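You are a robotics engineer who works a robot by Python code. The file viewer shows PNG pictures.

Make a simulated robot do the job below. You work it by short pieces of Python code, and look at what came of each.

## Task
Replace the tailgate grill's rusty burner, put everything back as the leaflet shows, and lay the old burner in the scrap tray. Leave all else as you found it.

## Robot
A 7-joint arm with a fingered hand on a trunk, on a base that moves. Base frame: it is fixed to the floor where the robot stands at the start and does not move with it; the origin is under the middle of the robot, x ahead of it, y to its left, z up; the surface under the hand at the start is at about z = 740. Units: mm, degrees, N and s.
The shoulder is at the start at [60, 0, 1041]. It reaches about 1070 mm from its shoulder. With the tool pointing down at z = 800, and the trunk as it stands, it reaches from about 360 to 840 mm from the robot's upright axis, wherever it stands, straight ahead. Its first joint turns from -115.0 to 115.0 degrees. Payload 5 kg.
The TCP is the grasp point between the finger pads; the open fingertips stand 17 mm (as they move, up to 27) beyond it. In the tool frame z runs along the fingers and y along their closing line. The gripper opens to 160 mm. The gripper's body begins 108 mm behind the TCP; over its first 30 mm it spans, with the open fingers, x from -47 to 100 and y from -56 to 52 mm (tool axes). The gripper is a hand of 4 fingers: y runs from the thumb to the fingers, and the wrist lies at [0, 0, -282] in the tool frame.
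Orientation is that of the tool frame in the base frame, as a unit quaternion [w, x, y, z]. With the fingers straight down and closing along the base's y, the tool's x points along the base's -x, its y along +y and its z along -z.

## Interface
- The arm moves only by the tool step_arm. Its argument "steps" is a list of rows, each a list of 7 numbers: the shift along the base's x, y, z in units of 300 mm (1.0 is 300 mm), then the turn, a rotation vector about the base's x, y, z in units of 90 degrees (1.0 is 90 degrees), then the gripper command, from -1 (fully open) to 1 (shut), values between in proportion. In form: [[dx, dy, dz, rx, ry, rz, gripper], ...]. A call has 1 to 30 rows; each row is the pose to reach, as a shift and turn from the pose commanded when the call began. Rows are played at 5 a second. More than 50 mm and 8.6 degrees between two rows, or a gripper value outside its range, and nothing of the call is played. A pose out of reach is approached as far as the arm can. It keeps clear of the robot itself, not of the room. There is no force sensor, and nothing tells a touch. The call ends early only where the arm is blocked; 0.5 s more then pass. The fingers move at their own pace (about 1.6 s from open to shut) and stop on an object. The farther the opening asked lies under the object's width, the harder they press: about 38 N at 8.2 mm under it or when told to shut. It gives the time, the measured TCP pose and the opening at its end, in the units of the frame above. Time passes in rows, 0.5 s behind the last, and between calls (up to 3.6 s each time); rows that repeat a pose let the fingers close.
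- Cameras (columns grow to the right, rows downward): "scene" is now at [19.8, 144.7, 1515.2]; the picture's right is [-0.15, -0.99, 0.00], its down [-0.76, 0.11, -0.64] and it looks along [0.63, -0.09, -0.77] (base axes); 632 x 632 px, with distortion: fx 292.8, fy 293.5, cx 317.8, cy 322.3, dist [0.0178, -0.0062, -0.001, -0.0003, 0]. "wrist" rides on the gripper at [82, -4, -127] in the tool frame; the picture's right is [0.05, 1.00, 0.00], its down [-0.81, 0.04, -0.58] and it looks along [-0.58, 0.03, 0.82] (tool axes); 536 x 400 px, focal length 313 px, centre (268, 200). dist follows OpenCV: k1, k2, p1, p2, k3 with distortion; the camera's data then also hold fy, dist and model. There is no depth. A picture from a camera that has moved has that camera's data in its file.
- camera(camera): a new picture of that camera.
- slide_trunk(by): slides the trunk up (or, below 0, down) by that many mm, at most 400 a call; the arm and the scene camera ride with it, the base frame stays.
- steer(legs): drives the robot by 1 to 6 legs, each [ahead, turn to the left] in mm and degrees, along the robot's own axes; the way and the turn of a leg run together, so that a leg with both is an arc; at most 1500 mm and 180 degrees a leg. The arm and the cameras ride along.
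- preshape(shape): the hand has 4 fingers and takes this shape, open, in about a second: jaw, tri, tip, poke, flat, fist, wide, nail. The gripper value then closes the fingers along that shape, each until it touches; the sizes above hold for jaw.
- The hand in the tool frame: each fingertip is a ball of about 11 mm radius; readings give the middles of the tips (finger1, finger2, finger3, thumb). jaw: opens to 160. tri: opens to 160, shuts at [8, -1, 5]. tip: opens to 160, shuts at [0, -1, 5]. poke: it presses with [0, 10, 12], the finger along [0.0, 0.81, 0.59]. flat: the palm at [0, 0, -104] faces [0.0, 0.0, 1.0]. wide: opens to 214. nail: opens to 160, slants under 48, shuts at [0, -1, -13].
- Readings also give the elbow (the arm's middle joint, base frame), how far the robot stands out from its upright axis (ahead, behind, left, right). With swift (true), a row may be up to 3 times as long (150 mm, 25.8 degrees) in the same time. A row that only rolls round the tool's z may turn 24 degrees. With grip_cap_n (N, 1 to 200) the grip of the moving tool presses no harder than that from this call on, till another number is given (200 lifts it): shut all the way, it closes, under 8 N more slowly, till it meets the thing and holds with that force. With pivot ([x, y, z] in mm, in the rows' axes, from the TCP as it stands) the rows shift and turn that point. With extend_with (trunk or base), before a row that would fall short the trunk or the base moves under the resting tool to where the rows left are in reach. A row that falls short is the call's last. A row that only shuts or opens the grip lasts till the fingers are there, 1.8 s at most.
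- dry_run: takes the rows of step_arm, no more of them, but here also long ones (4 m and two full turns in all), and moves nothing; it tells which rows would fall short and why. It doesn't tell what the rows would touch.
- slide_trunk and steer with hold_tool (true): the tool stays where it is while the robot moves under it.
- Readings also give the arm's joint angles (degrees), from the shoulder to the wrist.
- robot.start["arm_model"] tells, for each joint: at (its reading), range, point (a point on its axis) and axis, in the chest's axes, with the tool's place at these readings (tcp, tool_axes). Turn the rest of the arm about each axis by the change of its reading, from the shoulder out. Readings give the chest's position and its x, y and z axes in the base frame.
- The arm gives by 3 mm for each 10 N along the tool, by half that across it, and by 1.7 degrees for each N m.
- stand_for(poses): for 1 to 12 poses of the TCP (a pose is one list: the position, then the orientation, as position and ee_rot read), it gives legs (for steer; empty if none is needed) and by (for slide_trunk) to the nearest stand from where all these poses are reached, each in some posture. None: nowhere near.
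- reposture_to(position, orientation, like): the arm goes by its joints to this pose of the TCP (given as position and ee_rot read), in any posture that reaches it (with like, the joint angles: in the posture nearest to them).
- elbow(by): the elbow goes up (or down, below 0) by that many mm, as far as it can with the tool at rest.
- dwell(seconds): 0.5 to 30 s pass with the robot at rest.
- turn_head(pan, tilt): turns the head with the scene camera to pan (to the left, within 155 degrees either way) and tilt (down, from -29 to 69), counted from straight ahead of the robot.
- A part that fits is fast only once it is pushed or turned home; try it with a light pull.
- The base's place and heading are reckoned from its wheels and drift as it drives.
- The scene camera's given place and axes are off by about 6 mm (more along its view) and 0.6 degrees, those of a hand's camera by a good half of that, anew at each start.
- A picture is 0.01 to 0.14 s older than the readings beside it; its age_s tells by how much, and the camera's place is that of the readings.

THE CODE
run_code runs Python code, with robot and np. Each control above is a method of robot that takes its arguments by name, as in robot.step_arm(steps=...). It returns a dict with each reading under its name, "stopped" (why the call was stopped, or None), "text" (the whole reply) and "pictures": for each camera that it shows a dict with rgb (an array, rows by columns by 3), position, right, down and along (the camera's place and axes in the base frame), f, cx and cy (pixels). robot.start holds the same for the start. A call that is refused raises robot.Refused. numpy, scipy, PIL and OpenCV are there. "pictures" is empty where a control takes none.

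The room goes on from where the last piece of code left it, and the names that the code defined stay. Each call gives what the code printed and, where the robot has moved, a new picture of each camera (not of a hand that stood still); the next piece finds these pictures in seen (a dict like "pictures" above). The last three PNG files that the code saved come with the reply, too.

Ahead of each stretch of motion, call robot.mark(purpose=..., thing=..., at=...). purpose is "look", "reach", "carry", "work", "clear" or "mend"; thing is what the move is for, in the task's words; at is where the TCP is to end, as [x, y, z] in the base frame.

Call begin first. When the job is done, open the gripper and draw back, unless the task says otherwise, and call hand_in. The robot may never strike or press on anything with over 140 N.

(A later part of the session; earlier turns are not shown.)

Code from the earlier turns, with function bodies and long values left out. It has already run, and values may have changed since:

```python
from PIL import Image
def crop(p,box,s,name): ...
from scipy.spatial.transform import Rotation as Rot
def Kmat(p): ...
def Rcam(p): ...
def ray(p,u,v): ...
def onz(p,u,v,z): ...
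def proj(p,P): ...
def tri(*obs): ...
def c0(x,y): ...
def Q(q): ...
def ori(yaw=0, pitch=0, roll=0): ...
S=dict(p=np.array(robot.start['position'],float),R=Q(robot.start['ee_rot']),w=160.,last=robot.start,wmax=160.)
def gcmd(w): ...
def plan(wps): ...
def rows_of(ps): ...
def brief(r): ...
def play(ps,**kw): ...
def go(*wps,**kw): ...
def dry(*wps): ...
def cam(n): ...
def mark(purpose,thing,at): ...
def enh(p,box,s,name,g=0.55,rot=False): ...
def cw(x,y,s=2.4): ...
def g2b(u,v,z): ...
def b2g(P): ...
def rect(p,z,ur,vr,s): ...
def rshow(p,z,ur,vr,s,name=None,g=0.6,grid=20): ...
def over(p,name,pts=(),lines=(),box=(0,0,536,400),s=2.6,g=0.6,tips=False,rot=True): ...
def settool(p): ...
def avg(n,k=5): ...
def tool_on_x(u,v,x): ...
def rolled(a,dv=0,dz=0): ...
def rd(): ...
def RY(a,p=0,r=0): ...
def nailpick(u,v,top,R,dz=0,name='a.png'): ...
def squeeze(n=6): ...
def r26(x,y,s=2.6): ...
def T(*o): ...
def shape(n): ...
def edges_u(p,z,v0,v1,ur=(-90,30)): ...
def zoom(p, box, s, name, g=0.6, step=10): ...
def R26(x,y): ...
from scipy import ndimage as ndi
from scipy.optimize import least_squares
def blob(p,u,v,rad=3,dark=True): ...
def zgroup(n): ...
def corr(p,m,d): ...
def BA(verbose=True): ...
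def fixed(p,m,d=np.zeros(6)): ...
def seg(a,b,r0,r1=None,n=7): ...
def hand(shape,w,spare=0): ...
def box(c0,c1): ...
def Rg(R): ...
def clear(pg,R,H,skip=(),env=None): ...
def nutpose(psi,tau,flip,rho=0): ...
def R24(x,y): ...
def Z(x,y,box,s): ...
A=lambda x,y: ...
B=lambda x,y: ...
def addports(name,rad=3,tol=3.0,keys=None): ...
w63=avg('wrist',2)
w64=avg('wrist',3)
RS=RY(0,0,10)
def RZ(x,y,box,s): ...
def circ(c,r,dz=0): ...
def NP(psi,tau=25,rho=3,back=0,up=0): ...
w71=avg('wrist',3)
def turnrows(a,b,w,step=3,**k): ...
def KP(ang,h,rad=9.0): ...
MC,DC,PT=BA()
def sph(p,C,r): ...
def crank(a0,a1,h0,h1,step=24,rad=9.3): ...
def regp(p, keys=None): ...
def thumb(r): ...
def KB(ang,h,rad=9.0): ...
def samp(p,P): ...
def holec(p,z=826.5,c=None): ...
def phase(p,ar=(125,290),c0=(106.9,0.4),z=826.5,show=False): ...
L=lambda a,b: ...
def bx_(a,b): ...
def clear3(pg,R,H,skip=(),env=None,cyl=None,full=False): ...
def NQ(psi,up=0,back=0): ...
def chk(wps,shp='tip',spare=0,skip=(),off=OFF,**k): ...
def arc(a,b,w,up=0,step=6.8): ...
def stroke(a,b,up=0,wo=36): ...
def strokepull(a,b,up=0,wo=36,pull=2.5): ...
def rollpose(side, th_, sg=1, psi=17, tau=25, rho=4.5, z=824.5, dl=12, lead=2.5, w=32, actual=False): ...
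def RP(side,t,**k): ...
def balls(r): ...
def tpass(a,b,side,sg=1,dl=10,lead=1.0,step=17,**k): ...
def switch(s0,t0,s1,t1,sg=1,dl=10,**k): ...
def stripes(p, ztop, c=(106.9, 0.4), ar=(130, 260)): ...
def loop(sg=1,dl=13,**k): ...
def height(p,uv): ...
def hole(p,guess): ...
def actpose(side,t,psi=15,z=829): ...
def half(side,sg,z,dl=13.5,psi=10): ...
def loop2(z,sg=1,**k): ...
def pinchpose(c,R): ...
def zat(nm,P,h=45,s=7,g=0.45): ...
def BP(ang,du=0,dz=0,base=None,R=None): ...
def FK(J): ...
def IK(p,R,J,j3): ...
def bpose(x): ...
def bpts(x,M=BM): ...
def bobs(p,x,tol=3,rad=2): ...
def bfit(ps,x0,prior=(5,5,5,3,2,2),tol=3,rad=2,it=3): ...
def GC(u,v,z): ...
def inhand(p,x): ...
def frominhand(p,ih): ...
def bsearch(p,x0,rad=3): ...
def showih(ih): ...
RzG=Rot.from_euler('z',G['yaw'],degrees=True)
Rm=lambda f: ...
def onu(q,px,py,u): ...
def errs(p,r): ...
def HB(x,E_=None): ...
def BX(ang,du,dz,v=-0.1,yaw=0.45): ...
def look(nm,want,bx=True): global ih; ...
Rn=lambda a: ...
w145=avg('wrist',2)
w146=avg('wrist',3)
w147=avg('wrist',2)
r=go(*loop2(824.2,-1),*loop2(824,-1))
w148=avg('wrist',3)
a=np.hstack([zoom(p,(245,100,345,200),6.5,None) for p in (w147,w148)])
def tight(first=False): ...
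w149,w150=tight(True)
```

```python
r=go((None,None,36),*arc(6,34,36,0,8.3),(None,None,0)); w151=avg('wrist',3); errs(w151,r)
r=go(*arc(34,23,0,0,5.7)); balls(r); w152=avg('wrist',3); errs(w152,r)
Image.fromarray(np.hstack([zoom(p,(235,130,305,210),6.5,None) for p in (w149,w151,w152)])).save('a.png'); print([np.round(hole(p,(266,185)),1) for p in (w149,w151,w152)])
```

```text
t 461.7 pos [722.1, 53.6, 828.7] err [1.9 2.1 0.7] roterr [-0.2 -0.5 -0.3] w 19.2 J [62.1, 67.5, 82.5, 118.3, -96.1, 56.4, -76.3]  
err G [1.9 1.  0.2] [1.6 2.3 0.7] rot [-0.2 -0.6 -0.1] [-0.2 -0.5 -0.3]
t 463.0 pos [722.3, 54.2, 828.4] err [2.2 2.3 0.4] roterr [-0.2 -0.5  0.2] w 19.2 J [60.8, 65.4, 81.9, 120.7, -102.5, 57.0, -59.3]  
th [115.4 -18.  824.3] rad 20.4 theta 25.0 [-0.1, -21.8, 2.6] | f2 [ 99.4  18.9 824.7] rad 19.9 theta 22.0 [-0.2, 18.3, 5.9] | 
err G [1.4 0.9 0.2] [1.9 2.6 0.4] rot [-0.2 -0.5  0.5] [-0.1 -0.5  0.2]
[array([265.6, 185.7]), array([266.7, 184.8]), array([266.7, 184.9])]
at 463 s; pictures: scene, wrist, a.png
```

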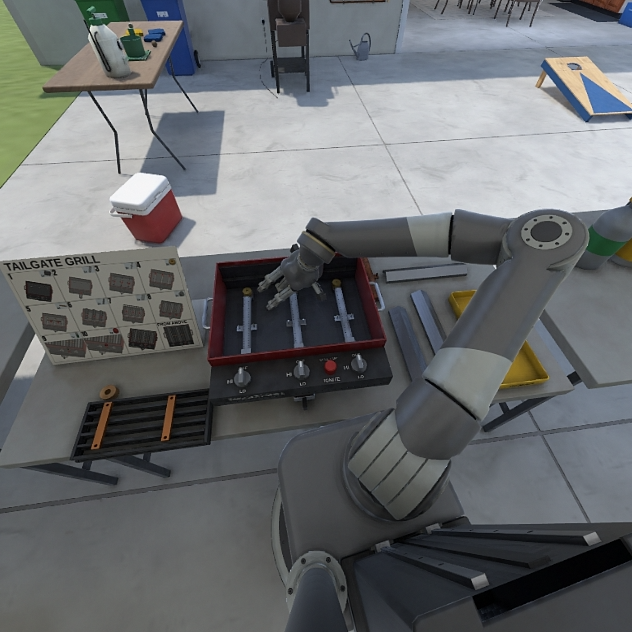

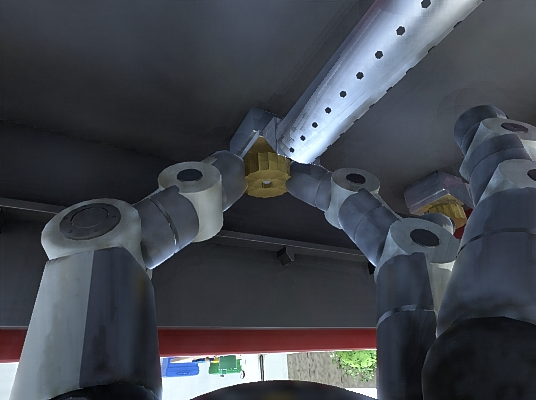

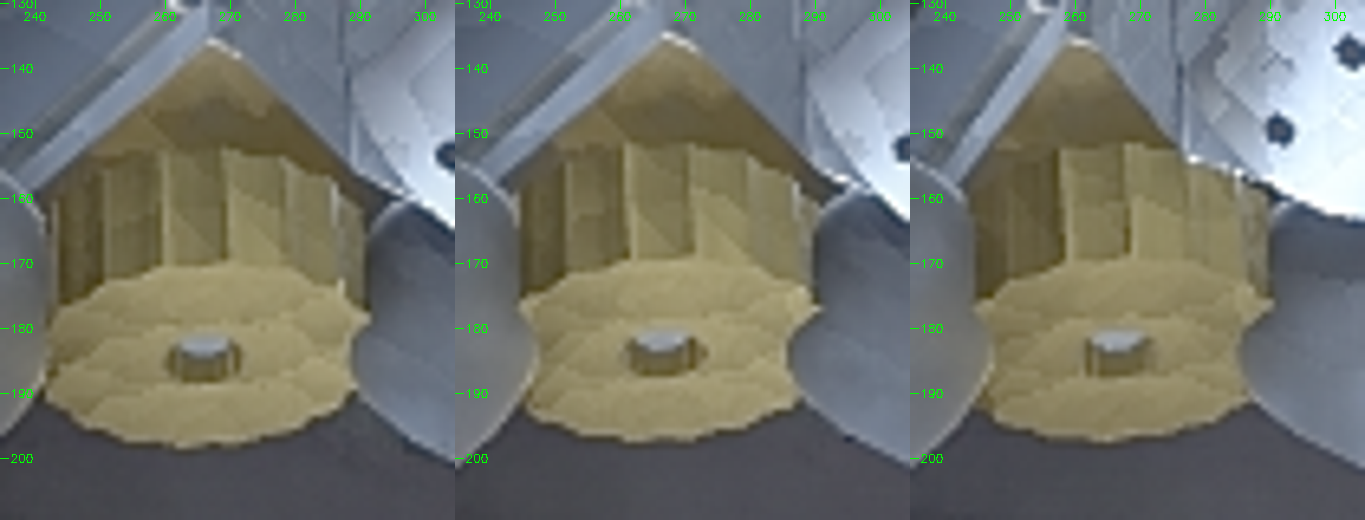

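```python
r=go(*arc(23,12,0,0,5.7)); balls(r); w153=avg('wrist',3); errs(w153,r)
Image.fromarray(np.hstack([zoom(p,(235,130,305,210),6.5,None) for p in (w152,w153,w71)])).save('a.png'); print([np.round(hole(p,(266,185)),1) for p in (w152,w153,w71)])
```

```text
t 463.8 pos [721.8, 54.6, 828.4] err [1.6 2.3 0.4] roterr [-0.5 -0.2  0.1] w 19.3 J [58.4, 63.2, 81.3, 122.2, -108.6, 60.3, -43.1]  
th [111.  -19.3 824.4] rad 20.3 theta 12.0 [-0.1, -21.8, 2.6] | f2 [102.4  20.  824.6] rad 20.0 theta 13.0 [-0.2, 18.3, 5.9] | 
err G [1.9 1.5 1.1] [1.3 2.5 0.4] rot [-0.6 -0.3  0.4] [-0.5 -0.2  0.1]
[array([266.7, 184.9]), array([265. , 185.2]), array([264.6, 186.1])]
at 464 s; pictures: scene, wrist, a.png
```

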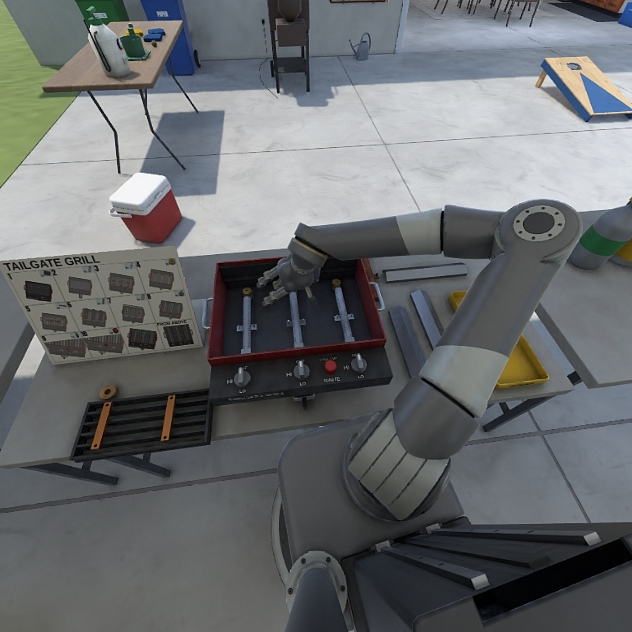

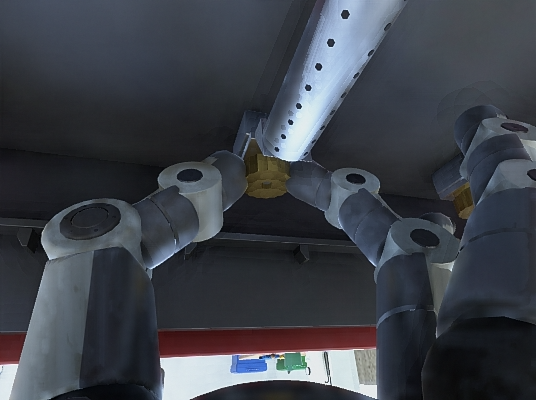

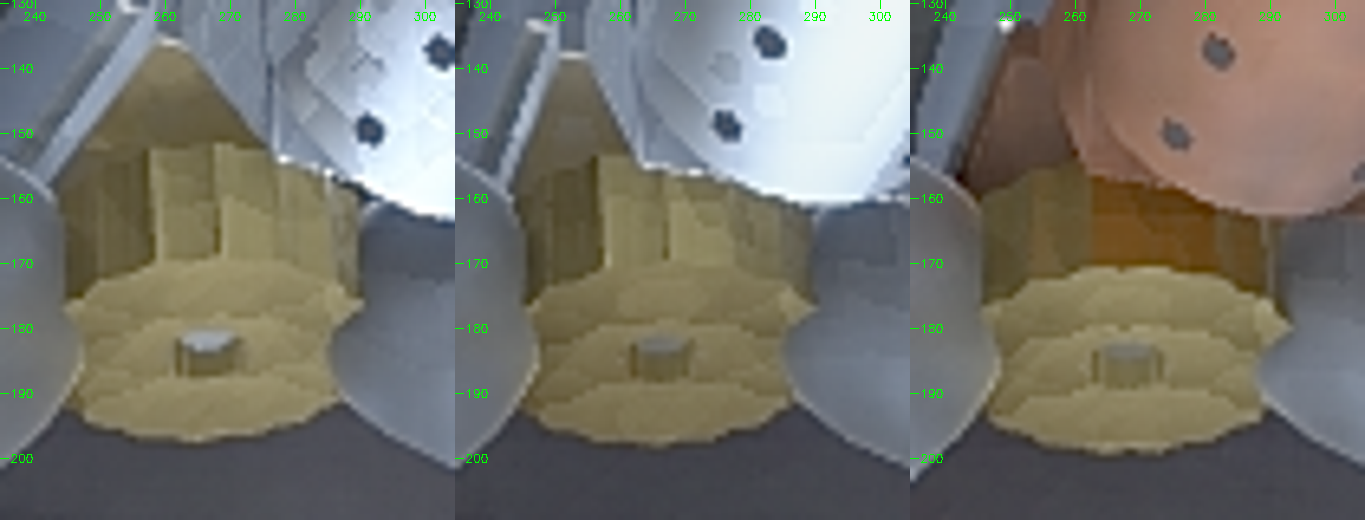

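```python
def flutes(p):
    u,v=hole(p,(266,185)); g=p['rgb'][int(v)-24:int(v)-17,:,1].mean(0); d=np.abs(np.gradient(ndi.gaussian_filter1d(g,0.6)))
    x=np.arange(536.); m=(abs(x-266.3)<15); a=np.degrees(np.arcsin((x[m]-266.3)/25.5)); z=(d[m]**2*np.exp(1j*np.radians(a)*16)).sum()
    return round(np.degrees(np.angle(z))/16,1),round(abs(z)/(d[m]**2).sum(),2)
print([flutes(p) for p in (w149,w150,w151,w152,w153)])
pics=[]
def tstroke(frm):
    r=go((None,None,36),*arc(frm,30,36,0,8.3),(None,None,0)); a=avg('wrist',3)
    r=go(*arc(30,12,0,0,6)); b=avg('wrist',3); pics.extend([a,b]); print('start',flutes(a),'end',flutes(b),'yaw',np.degrees((a['R']*NQ(30)[1].inv()).as_rotvec())[2].round(2),np.degrees((b['R']*S['R'].inv()).as_rotvec())[2].round(2))
tstroke(12); tstroke(12)
Image.fromarray(np.hstack([zoom(p,(240,140,295,205),6,None) for p in pics])).save('a.png')
```

```text
[(np.float64(7.0), np.float64(0.78)), (np.float64(3.3), np.float64(0.78)), (np.float64(10.6), np.float64(0.8)), (np.float64(4.2), np.float64(0.85)), (np.float64(1.8), np.float64(0.84))]
t 467.3 pos [721.6, 52.9, 829.2] err [1.4 1.3 1.2] roterr [-0.2 -0.  -0.1] w 22.5 J [61.6, 66.1, 82.1, 119.1, -97.6, 56.3, -70.2]  
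t 468.4 pos [720.8, 55.1, 828.8] err [0.6 2.8 0.8] roterr [-0.3 -0.2  0.2] w 22.0 J [58.3, 62.2, 80.7, 122.2, -107.3, 59.0, -42.9]  
start (np.float64(-1.9), np.float64(0.81)) end (np.float64(3.1), np.float64(0.88)) yaw 0.02 0.38
t 471.9 pos [720.6, 52.3, 829.0] err [0.4 0.7 1. ] roterr [-0.  -0.3 -0.2] w 20.1 J [61.9, 66.0, 81.9, 119.5, -97.7, 55.7, -69.7]  
t 472.9 pos [720.6, 53.7, 829.8] err [0.4 1.4 1.8] roterr [-0.4 -0.1  0.4] w 20.2 J [58.4, 62.4, 80.9, 122.2, -107.4, 59.2, -43.2]  
start (np.float64(0.3), np.float64(0.79)) end (np.float64(3.7), np.float64(0.85)) yaw -0.09 0.56
at 473 s; pictures: scene, wrist, a.png
```

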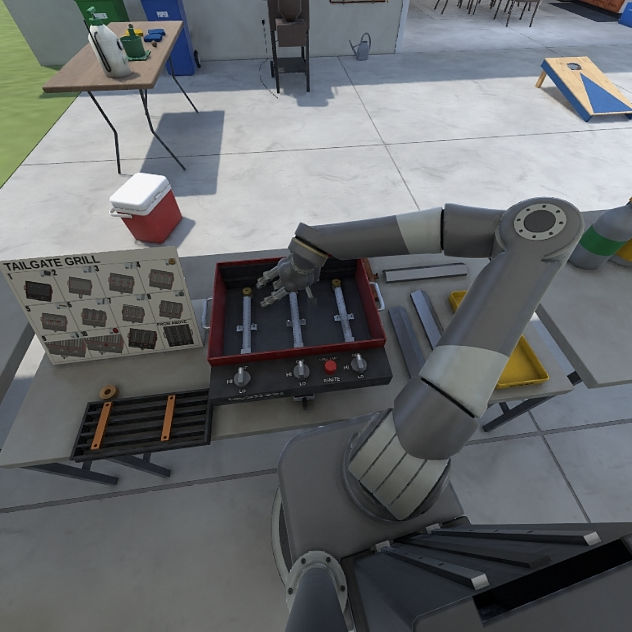

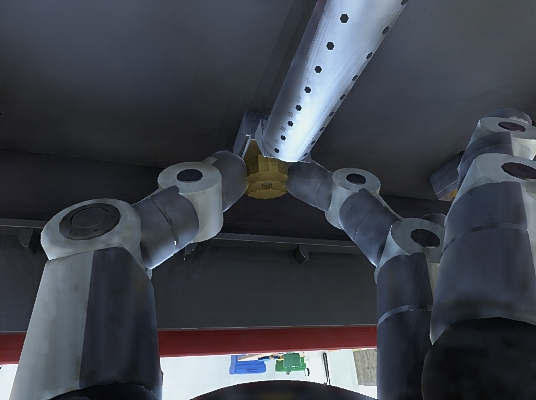

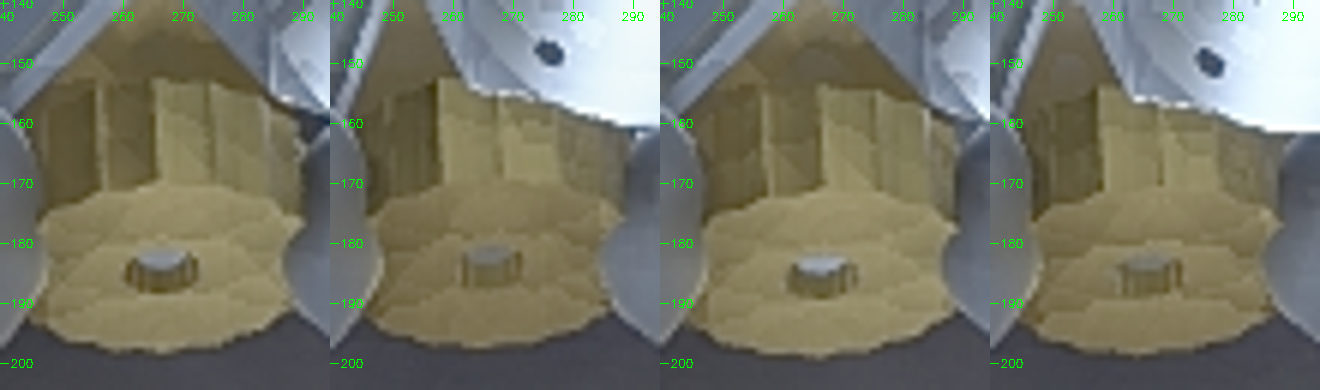

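```python
mark('clear','thumb nut',NQ(12,0,25)[0])
r=go((None,None,38),(*NQ(12,4,12),40,14),(*NQ(12,15,30),44,22))
w154=avg('wrist',3); zoom(w154,(170,20,400,200),5.5,'b.png')
E=np.array([1.0,2.3,-0.3])
mark('reach','crossover',g2b(-240,340,775))
r=go((g2b(60,15,915),RY(10,18,5),80,40),(g2b(0,75,950),RY(7,12,6),110,45),(g2b(-130,220,950),RY(3,4,8),150,45),(g2b(-215,310,905),RS,160,45),(g2b(-240,340,860),RS,160,45))
shape('nail')
r=go((GC(-240,340,815),RS,60,9),(GC(-240,340,790),RS,30,8.5))
w155=avg('wrist',3); errs(w155,r); print(r['fingertips'])
q=fixed(w155,MC); over(q,'a.png',pts=[g2b(-240.5+d,340.1,778) for d in (-48.5,0,48.5)],s=2.4,tips=True)
```

```text
t 475.9 pos [708.8, 49.3, 871.2] err [1.  0.8 1.1] roterr [-0.4 -0.1  0.1] w 43.7 J [62.3, 59.7, 86.5, 123.2, -102.1, 61.6, -47.1]  
t 479.3 pos [423.8, 437.8, 861.1] err [-0.7  2.4  1.1] roterr [-0.7 -0.1  0.3] w 159.9 J [2.9, 54.4, 81.8, 116.1, -83.6, 70.9, 4.3]  
t 480.2 pos [423.9, 438.2, 860.9] err [-0.6  2.8  0.9] roterr [-0.4 -0.3  0.3] w 159.9 J [3.0, 54.5, 81.9, 116.3, -83.7, 70.7, 4.4]  
t 482.2 pos [424.9, 436.3, 790.1] err [ 1.7  3.  -0.2] roterr [-0.4 -0.2  0.4] w 49.2 J [-0.2, 59.1, 74.3, 118.3, -90.3, 64.4, 11.1]  
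err G [0.7 2.6 1.1] [ 1.3  3.2 -0.2] rot [-0.5 -0.2  0.5] [-0.4 -0.2  0.3]
[[29.8, 125.6, -15.1], [0.0, 28.8, -11.7], [-30.5, 120.4, -11.5], [0.3, -44.7, -0.8]]
at 483 s; pictures: scene, wrist, b.png, a.png
```

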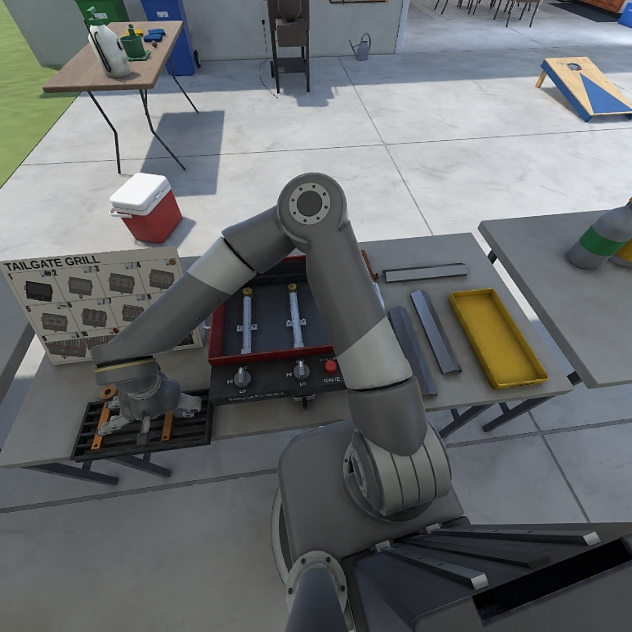

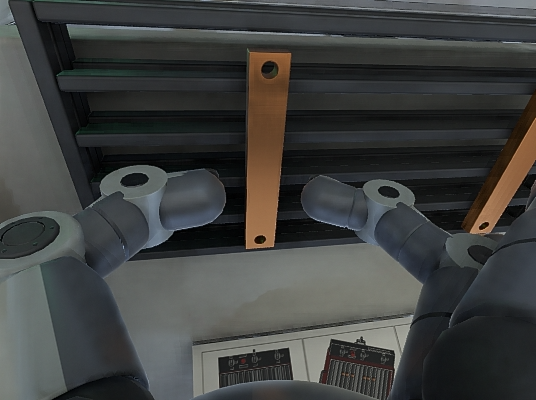

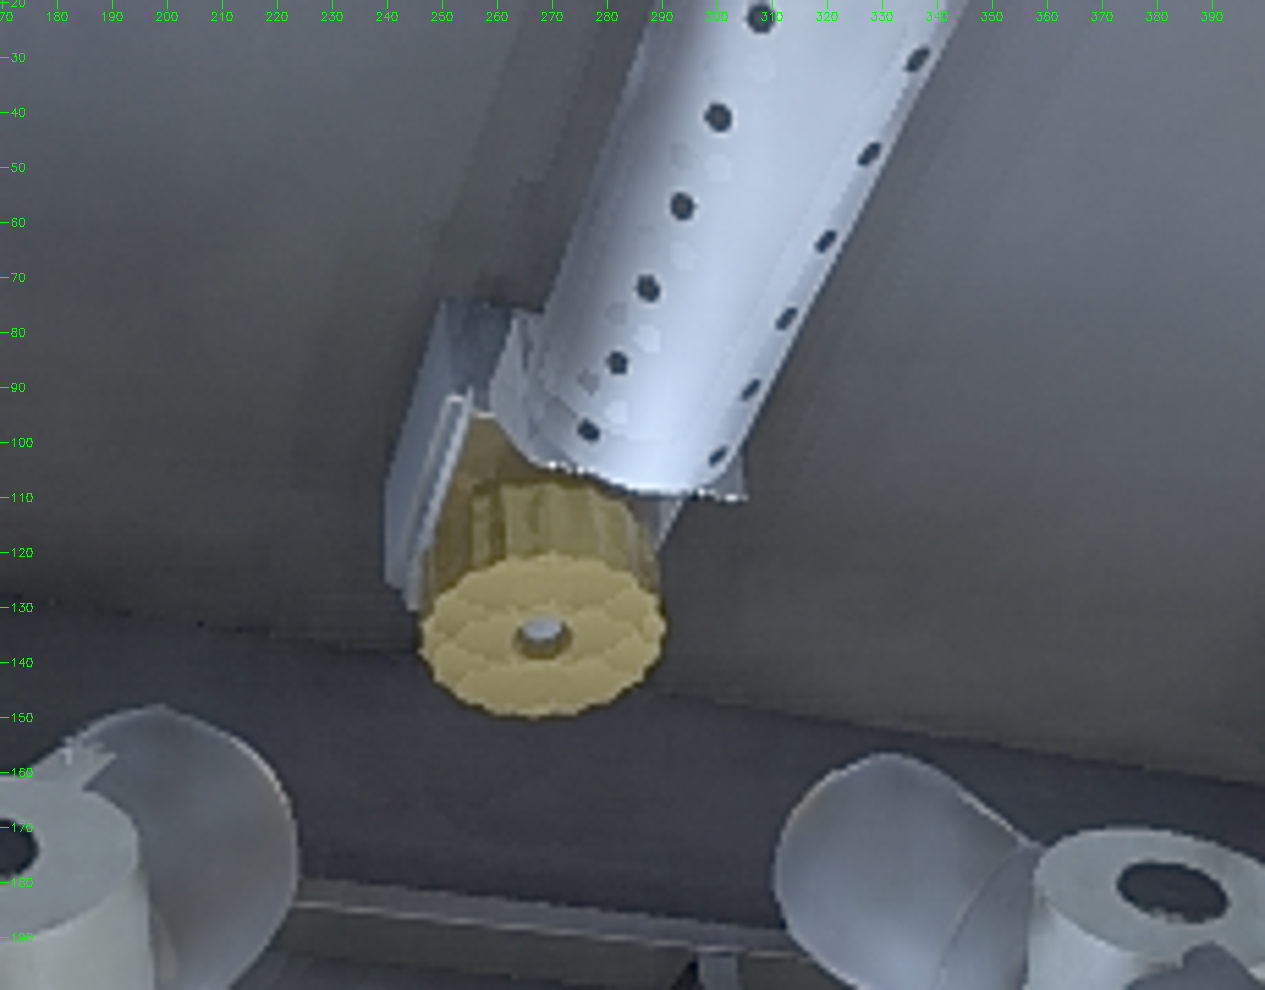

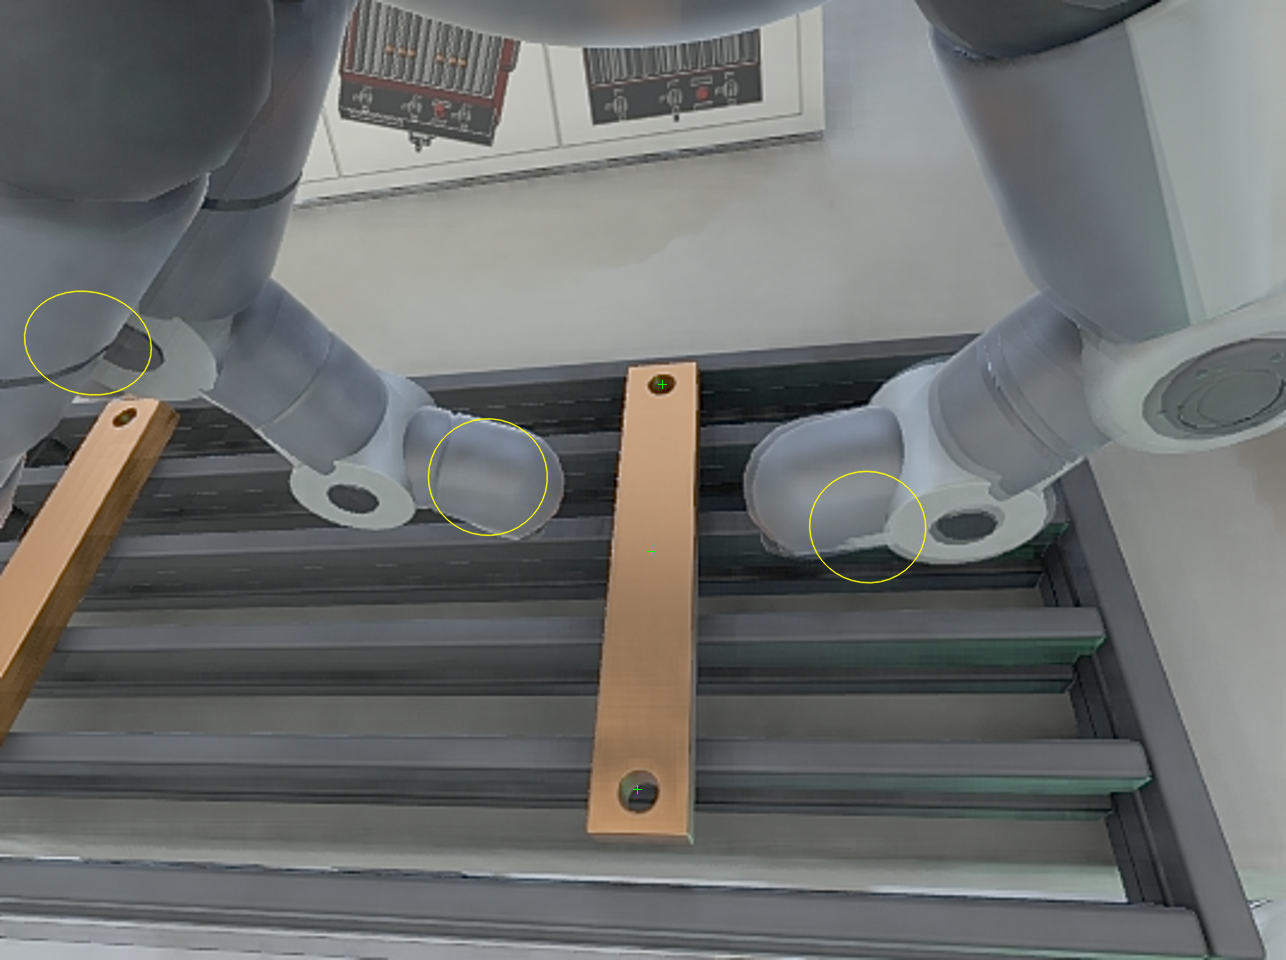

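```python
E=np.array([1.0,2.8,0.3])
r=go((GC(-240.5,340.8,781),RS,28,9),(GC(-240.5,340.8,775),RS,28,6))
w156=avg('wrist',2); print(b2g(w156['tcp']),r['fingertips'])
r=go((None,None,0),grip_cap_n=10); print(r['fingertips'])
w157=avg('wrist',2)
mark('carry','crossover',g2b(-26.8,69.5,829))
p_=S['p'].copy()
r=go((p_+[0,0,4],None,0),(p_+[0,0,12],None,0),(p_+[0,0,24],None,0)); print(r['fingertips'])
w158=avg('wrist',3)
Image.fromarray(np.hstack([zoom(p,(200,50,335,290),3.4,None) for p in (w156,w157,w158)])).save('a.png')
```

```text
t 483.7 pos [425.5, 436.3, 774.7] err [2.7 2.7 0. ] roterr [-0.4 -0.3  0.3] w 28.3 J [-0.7, 60.6, 73.1, 118.5, -92.5, 63.8, 12.5]  
[-239.7  340.   774.7] [[30.1, 123.4, -13.2], [0.5, 25.0, -12.0], [-30.0, 125.7, -15.0], [0.1, -27.4, -13.3]]
t 485.4 pos [425.7, 436.4, 774.5] err [ 2.9  2.8 -0.2] roterr [-0.4 -0.3  0.3] w 8.9 J [-0.8, 60.6, 73.0, 118.4, -92.5, 63.8, 12.5]  
[[29.7, 111.2, -2.7], [-0.3, 14.1, -11.4], [-29.2, 113.5, -5.5], [0.1, -19.6, -13.5]]
t 486.5 pos [423.7, 436.0, 798.8] err [0.9 2.4 0.1] roterr [-0.4 -0.3  0.3] w 8.9 J [0.3, 58.6, 75.5, 118.2, -89.7, 65.4, 10.4]  
[[30.0, 104.2, 1.0], [-0.3, 14.1, -11.4], [-29.8, 94.7, 4.1], [0.1, -19.6, -13.5]]
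at 487 s; pictures: scene, wrist, a.png
```

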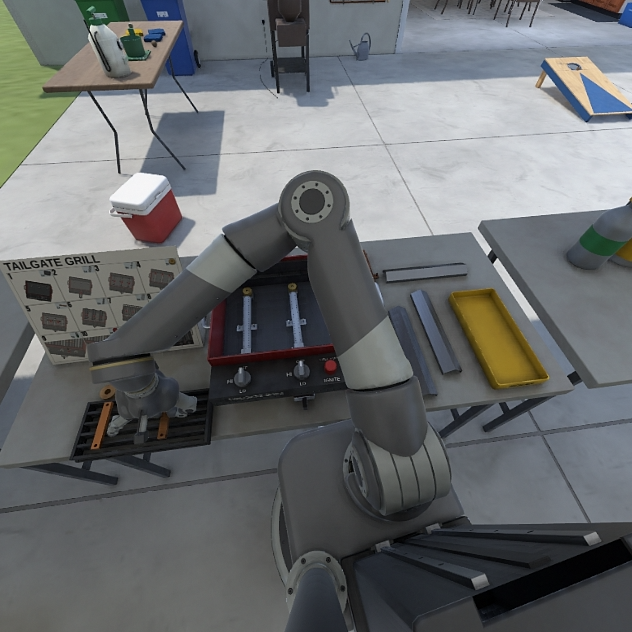

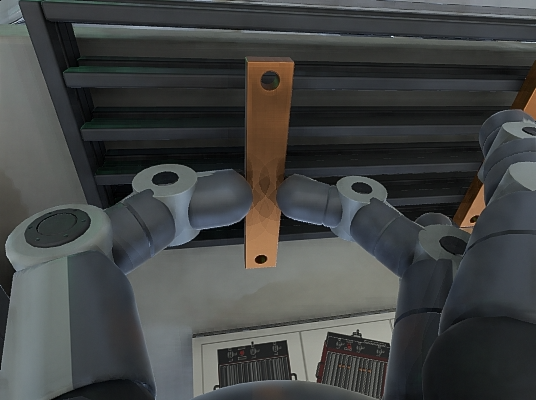

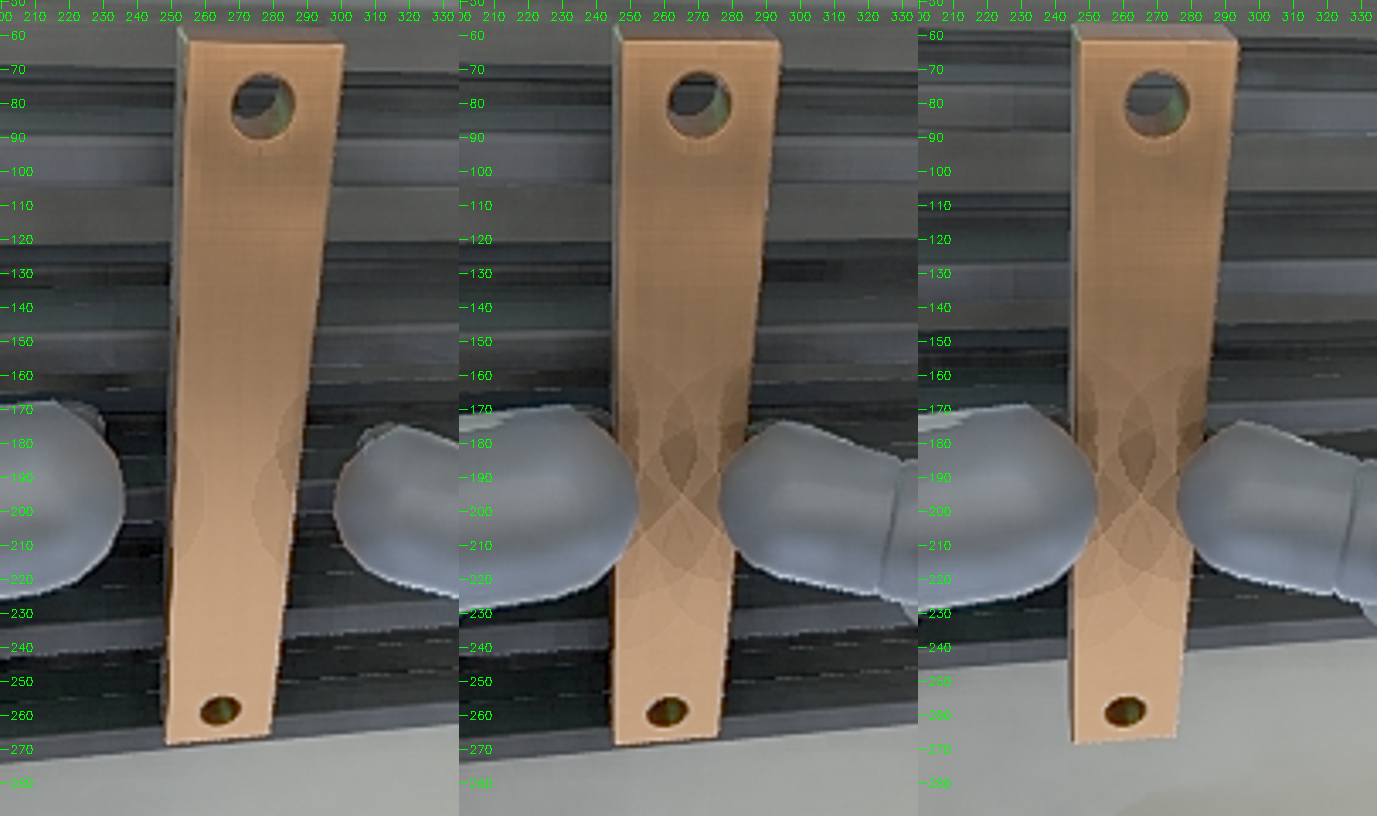

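```python
XM=np.array([(-48.5,0,0),(48.5,0,0),(-55.5,-9,0),(-55.5,9,0),(55.5,-9,0),(55.5,9,0.)])  # x along the strip, away from the camera
def xfit(p,uv,x0,M=XM):
    q=fixed(p,MC); uv=np.array(uv,float)
    f=lambda y: np.r_[((proj(q,bpts(y,M[:len(uv)]))-uv)/0.3).ravel(),(y-x0)/np.array([5,5,5,5,5,8])]
    s=least_squares(f,np.array(x0,float)); print('x',s.x.round(2),'res',np.abs(s.fun[:-6]).max().round(1)); return s.x
x0=np.r_[b2g(w158['tcp'])+[0,-1,3.5],0,0,0]
xx=xfit(w158,[(269.9,80.2),(261.0,259.1),(247.7,61.5),(294.3,61.7),(245.5,268.2),(275.7,266.3)],x0)
ih=inhand(w158,xx); showih(ih)
RE=np.array([0,0,0.]); E=np.array([1.2,2.2,0.3])
XS=np.array([-26.6,69.8,832.8,-90,0,0])
pH,RH=HB(XS+[0,0,22,0,0,0]); print(b2g(pH),Rg(RH).as_euler('ZYX',degrees=True))
R_=S['R']; Rm=lambda f: Rot.from_rotvec((RH*R_.inv()).as_rotvec()*f)*R_
r=go((g2b(-232,325,880),Rm(0.1),0,42),(g2b(-190,270,940),Rm(0.33),0,42),(g2b(-50,100,945),Rm(0.9),0,42),(pH+[0,0,45],RH,0,40),(pH,RH,0,16))
w159=avg('wrist',4); errs(w159,r); over(fixed(w159,MC),'a.png',s=2.4)
Image.fromarray(np.hstack([zoom(w159,(225,20,315,130),7,None),zoom(w159,(215,200,305,310),7,None)])).save('b.png')
```

```text
x [-240.   339.4  799.2    0.5   -1.7    0.9] res 2.0
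in hand [-0.6 -1.6 -0.7] [179.9   1.3 171.2]
[-26.1  68.2 854. ] [ 90.1  -1.3 171.3]
t 490.4 pos [602.6, 141.0, 856.7] err [1.5 2.9 2.7] roterr [-0.2  0.1  0.1] w 8.6 J [45.2, 47.6, 81.9, 124.4, -84.0, 69.4, 60.2]  
err G [1.9 1.2 1. ] [1.1 3.1 2.7] rot [-0.1  0.2  0.4] [-0.2  0.1  0.1]
at 490 s; pictures: scene, wrist, a.png, b.png
```

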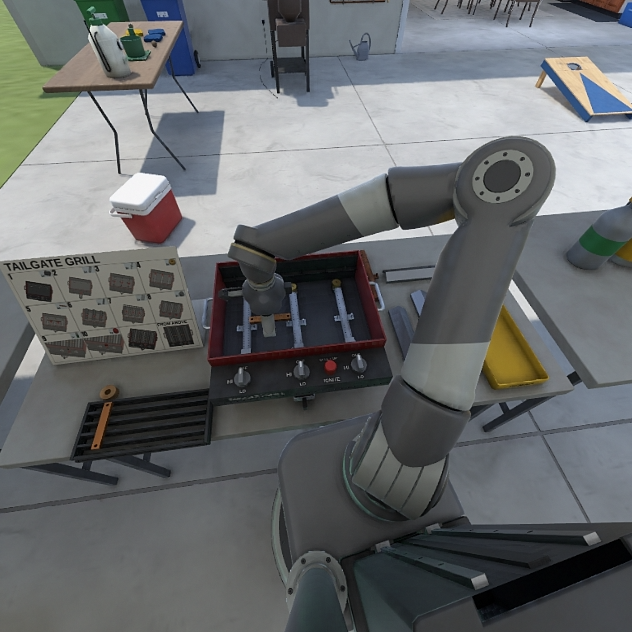

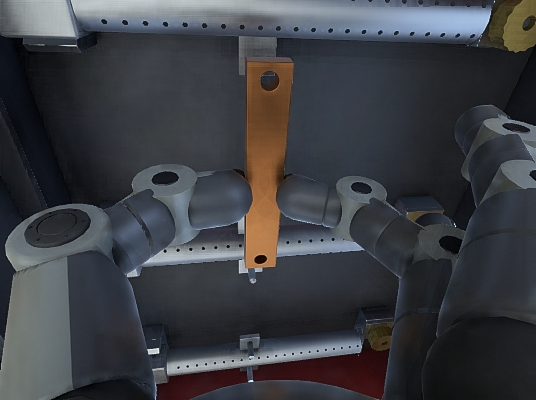

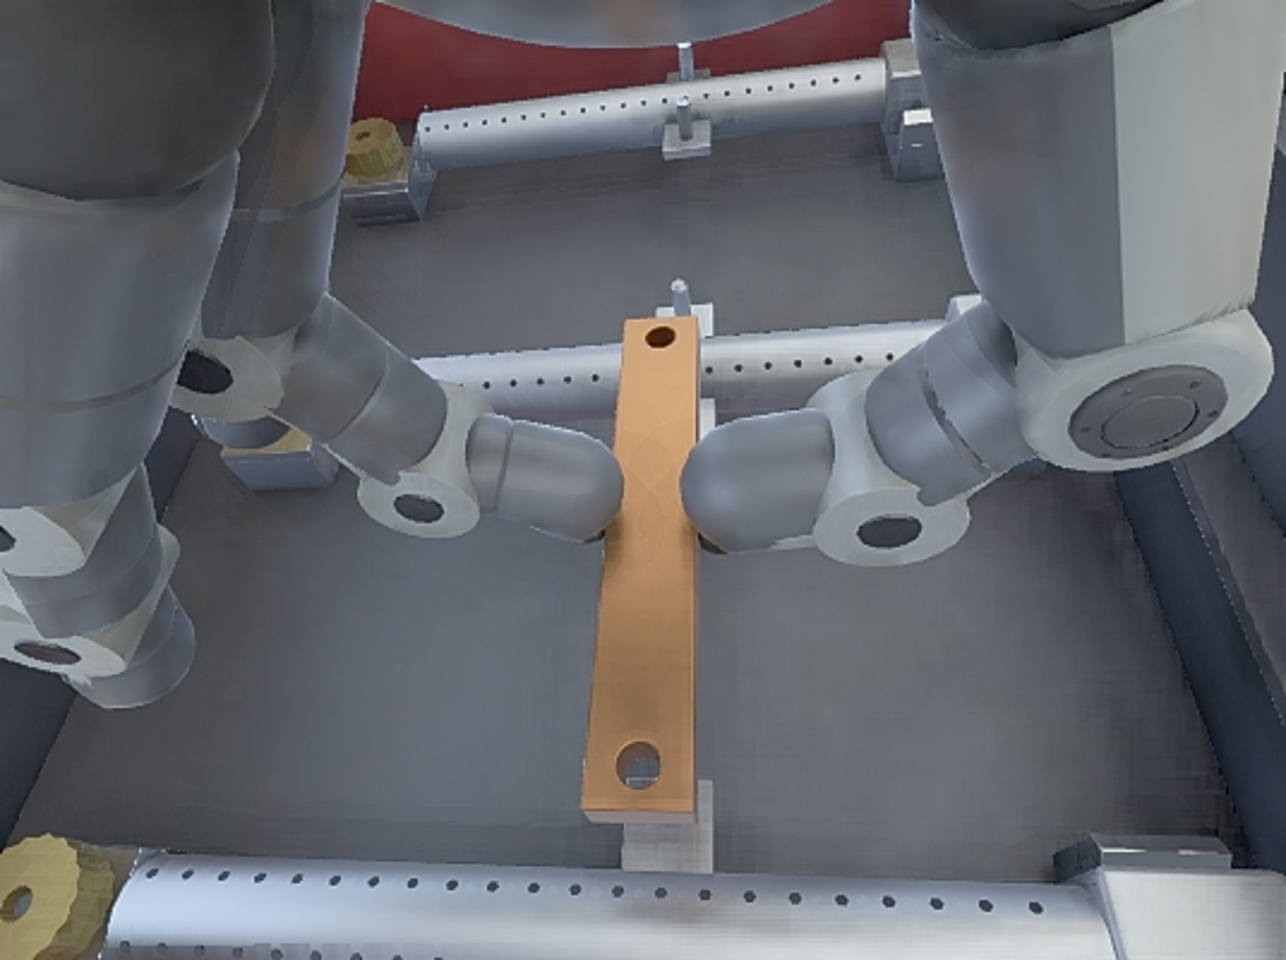

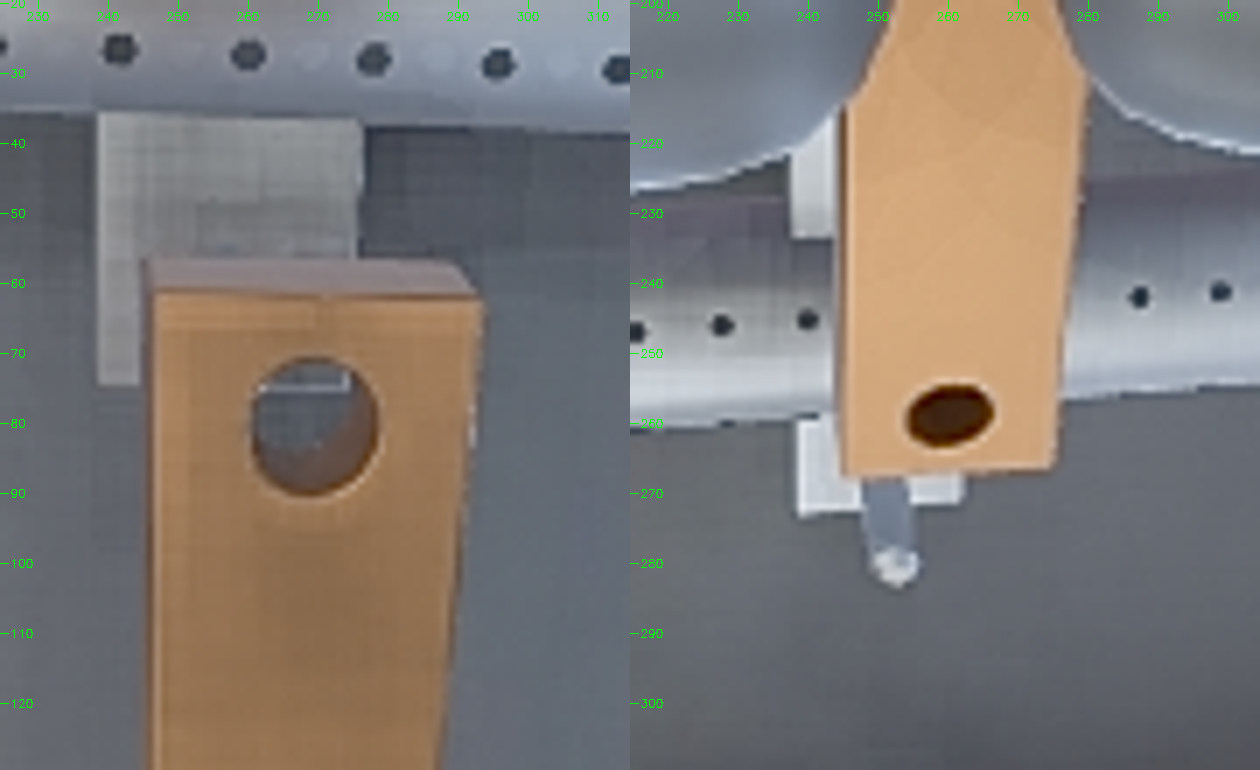

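```python
xl=bfit([w159],[40,139.3,822.3,0.3,0,0],rad=3,tol=4,it=4); xm=bfit([w159],[40.8,0.6,822.3,0.4,0,0],rad=2,tol=3.5,it=4)
def pinof(x,s): c,R=bpose(x); return c+R.apply([-67,s*21,16.5])
q=fixed(w159,MC)
print('pins',pinof(xl,-1).round(1),pinof(xm,1).round(1),pinof(xm,-1).round(1),'seen far pin',b2g(onz(q,252.5,280.5,839)))
print('left ear',b2g(onz(q,238.5,74.5,825.3)),b2g(onz(q,274.2,75.2,825.3)),'mid ear',b2g(onz(q,237.7,233.5,825.3)),b2g(onz(q,238.7,273.3,825.3)),b2g(onz(q,262,271.3,825.3)))
xx=xfit(w159,[(269.3,80.3),(260.2,258.8),(246.7,61.8),(293.5,62.3),(244.8,267.6),(275.2,266.2)],frominhand(w159,ih))
c,R=bpose(xx); print(c+R.apply(XM[:2]))
xfit(w156,[(276.9,80.5),(264.5,258.8),(255.3,61.8),(301,62.5),(248.7,268.5),(279.5,266)],np.array([-240,340,778,0,0,0.]));
Image.fromarray(np.hstack([zoom(w64,(225,20,315,130),7,None),zoom(w64,(215,200,305,310),7,None)])).save('b.png'); print(b2g(w64['tcp']),b2g(w63['tcp']))
```

```text
n [22] x [ 39.5 140.1 820.6   0.4   0.2   0. ] sd [0.  0.3 0.2 0.  0.1 2. ] cost 1.6
n [16] x [ 39.7   2.3 823.1   0.7  -0.9  -1.1] sd [0.1 0.4 0.3 0.2 0.2 1.2] cost 24.8
pins [-27.3 118.6 837.3] [-27.8  22.7 838.1] [-27.3 -19.3 838.9] seen far pin [-27.8 -16.4 839. ]
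left ear [-36.6 112.6 825.3] [-19.4 112.6 825.3] mid ear [-36.9  14.  825.3] [-36.1 -23.4 825.3] [-19.2 -23.  825.3]
x [-26.2  68.6 855.1 -89.7  -0.1   1.2] res 2.2
[[-26.5 117.1 855. ]
 [-25.9  20.1 855.1]]
x [-238.8  340.8  774.8   -0.1   -2.1   -0.5] res 1.6
[-24.7  69.2 829.9] [-25.9  68.4 826.9]
at 490 s; pictures: b.png
```

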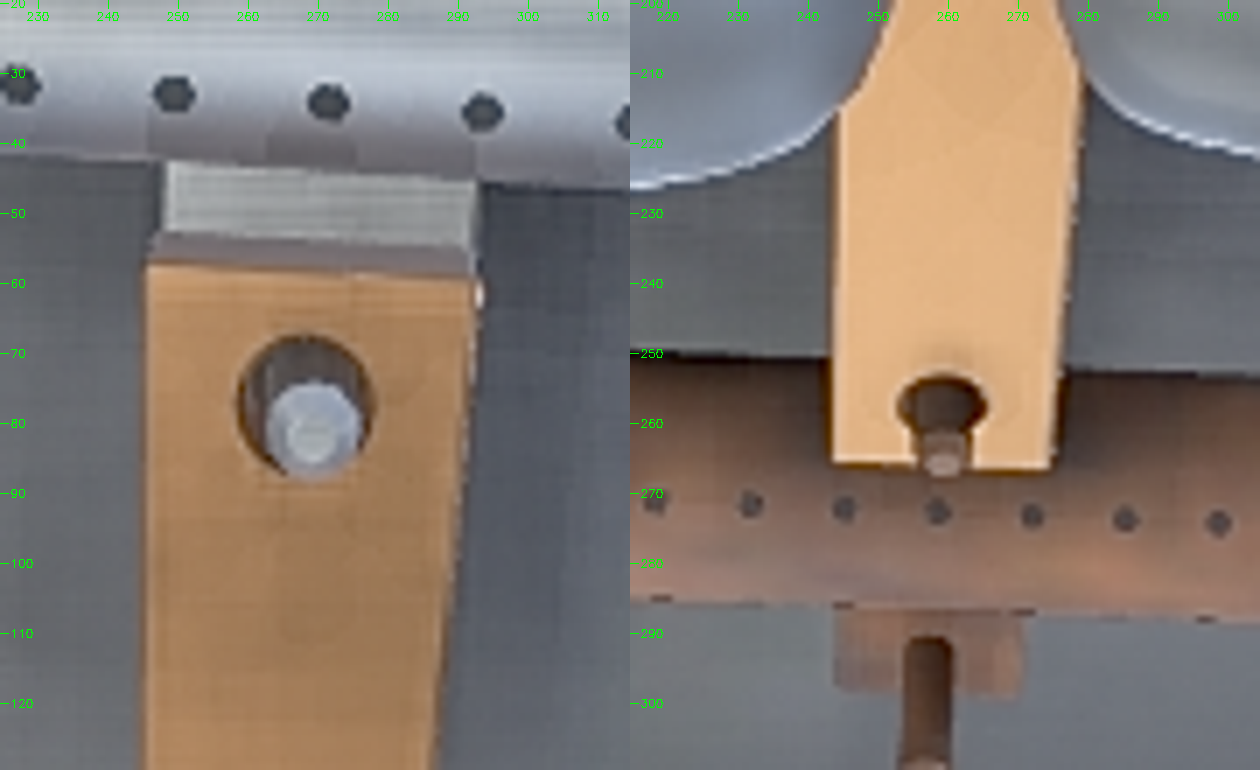

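```python
def sub(p,uv,dark=True,rad=9):
    return uv
O156=[(276.9,80.5),(264.5,258.8),(255.3,61.8),(301,62.5),(248.7,268.5),(279.5,266)]
O64=[(268,77.2),(259,257.3),(245.3,57.3),(292.6,59.2),(243.5,265.7),(274.5,266.4)]
O159=[(269.3,80.3),(260.2,258.8),(246.7,61.8),(293.5,62.3),(244.8,267.6),(275.2,266.2)]
for nm,p,O,z in (('w156',w156,O156,777.5),('w64',w64,O64,834.5)):
    q=fixed(p,MC); P=np.array([b2g(onz(q,*o,z)) for o in O]); print(nm,b2g(p['tcp']).round(1),'holes',np.linalg.norm(P[0]-P[1]).round(1),'len',np.linalg.norm(P[2]-P[4]).round(1),np.linalg.norm(P[3]-P[5]).round(1),'wid',np.linalg.norm(P[2]-P[3]).round(1),np.linalg.norm(P[4]-P[5]).round(1),P[:2].round(1).tolist())
XM=np.array([(-48.4,0,0),(48.4,0,0),(-55.2,-8.8,0),(-55.2,8.8,0),(55.2,-8.8,0),(55.2,8.8,0.)])
xfit(w156,O156,np.array([-240,340,778,0,0,0.]),XM); xfit(w64,O64,np.array([-26,69,833,-90,0,0.]),XM)
xx=xfit(w159,O159,frominhand(w159,ih),XM); c,R=bpose(xx); print(c+R.apply(XM[:2]))
bfit([w64],[40,139.3,822.3,0.3,0,0],rad=4,tol=5,it=4);bfit([w64],[40,0.3,822.3,0.3,0,0],rad=3,tol=5,it=4);
```

```text
w156 [-239.7  340.   774.7] holes 97.4 len 110.8 111.1 wid 17.3 18.0 [[-288.6, 339.9, 777.5], [-191.2, 340.4, 777.5]]
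w64 [-24.7  69.2 829.9] holes 95.6 len 109.2 109.0 wid 17.2 17.5 [[-27.7, 119.5, 834.5], [-27.1, 23.9, 834.5]]
x [-239.6  340.4  776.6    0.1   -1.1   -0.1] res 1.4
x [-27.3  70.4 832.3 -89.5  -0.5  -1.7] res 1.1
x [-26.5  69.4 857.  -89.5   0.9   1.4] res 1.9
[[-26.9 117.8 857.8]
 [-26.1  21.  856.2]]
n [21] x [ 40.  140.4 822.6   0.3   0.2  -0. ] sd [0.  0.3 0.2 0.  0.1 2. ] cost 3.5
n [28] x [ 40.5   1.5 822.7   0.2   0.2  -3.8] sd [0.  0.2 0.2 0.2 0.1 0.6] cost 21.9
at 490 s; pictures: none, as the robot has not moved
```

```python
def rel(d=(0,0,0),yaw=0,pitchv=0,rollu=0,piv=None):
    # shift in grill axes and turn about the grill's z, v, u axes through piv (default TCP)
    Rr=RzG*Rot.from_euler('zyx',[yaw,pitchv,rollu],degrees=True)*RzG.inv(); c=S['p'] if piv is None else g2b(*piv)
    return c+Rr.apply(S['p']-c)+RzG.apply(d),Rr*S['R']
r=go((*rel((-1.1,1.1,-11),yaw=-0.6),0,6))
w160=avg('wrist',4); errs(w160,r)
Image.fromarray(np.hstack([zoom(w160,(225,20,315,130),7,None),zoom(w160,(215,200,305,310),7,None)])).save('b.png')
xl=bfit([w160],xl,rad=3,tol=4,it=4); xm=bfit([w160],xm,rad=3,tol=4,it=4); print(pinof(xl,-1).round(1),pinof(xm,1).round(1))
ih=inhand(w159,xx); c,R=bpose(frominhand(w160,ih)); print(c+R.apply(XM[:2]))
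```

```text
t 491.2 pos [603.0, 142.4, 844.1] err [2.8 3.1 1.1] roterr [-0.2  0.1  0.2] w 8.6 J [44.0, 48.1, 80.3, 124.8, -85.1, 68.2, 62.2]  
err G [3.1 1.1 0.8] [2.4 3.4 1.1] rot [-0.1  0.2  0.4] [-0.2  0.1  0.2]
n [23] x [ 40.6 139.7 820.7   0.3   0.2  -1. ] sd [0.  0.1 0.1 0.  0.1 0.8] cost 6.3
n [34] x [ 40.4   1.5 821.3   0.6   0.   -3.1] sd [0.1 0.2 0.2 0.2 0.2 0.6] cost 38.2
[-26.2 118.6 837.8] [-26.9  22.7 836.6]
[[-26.4 118.8 846.5]
 [-26.5  22.  845. ]]
at 491 s; pictures: scene, wrist, b.png
```

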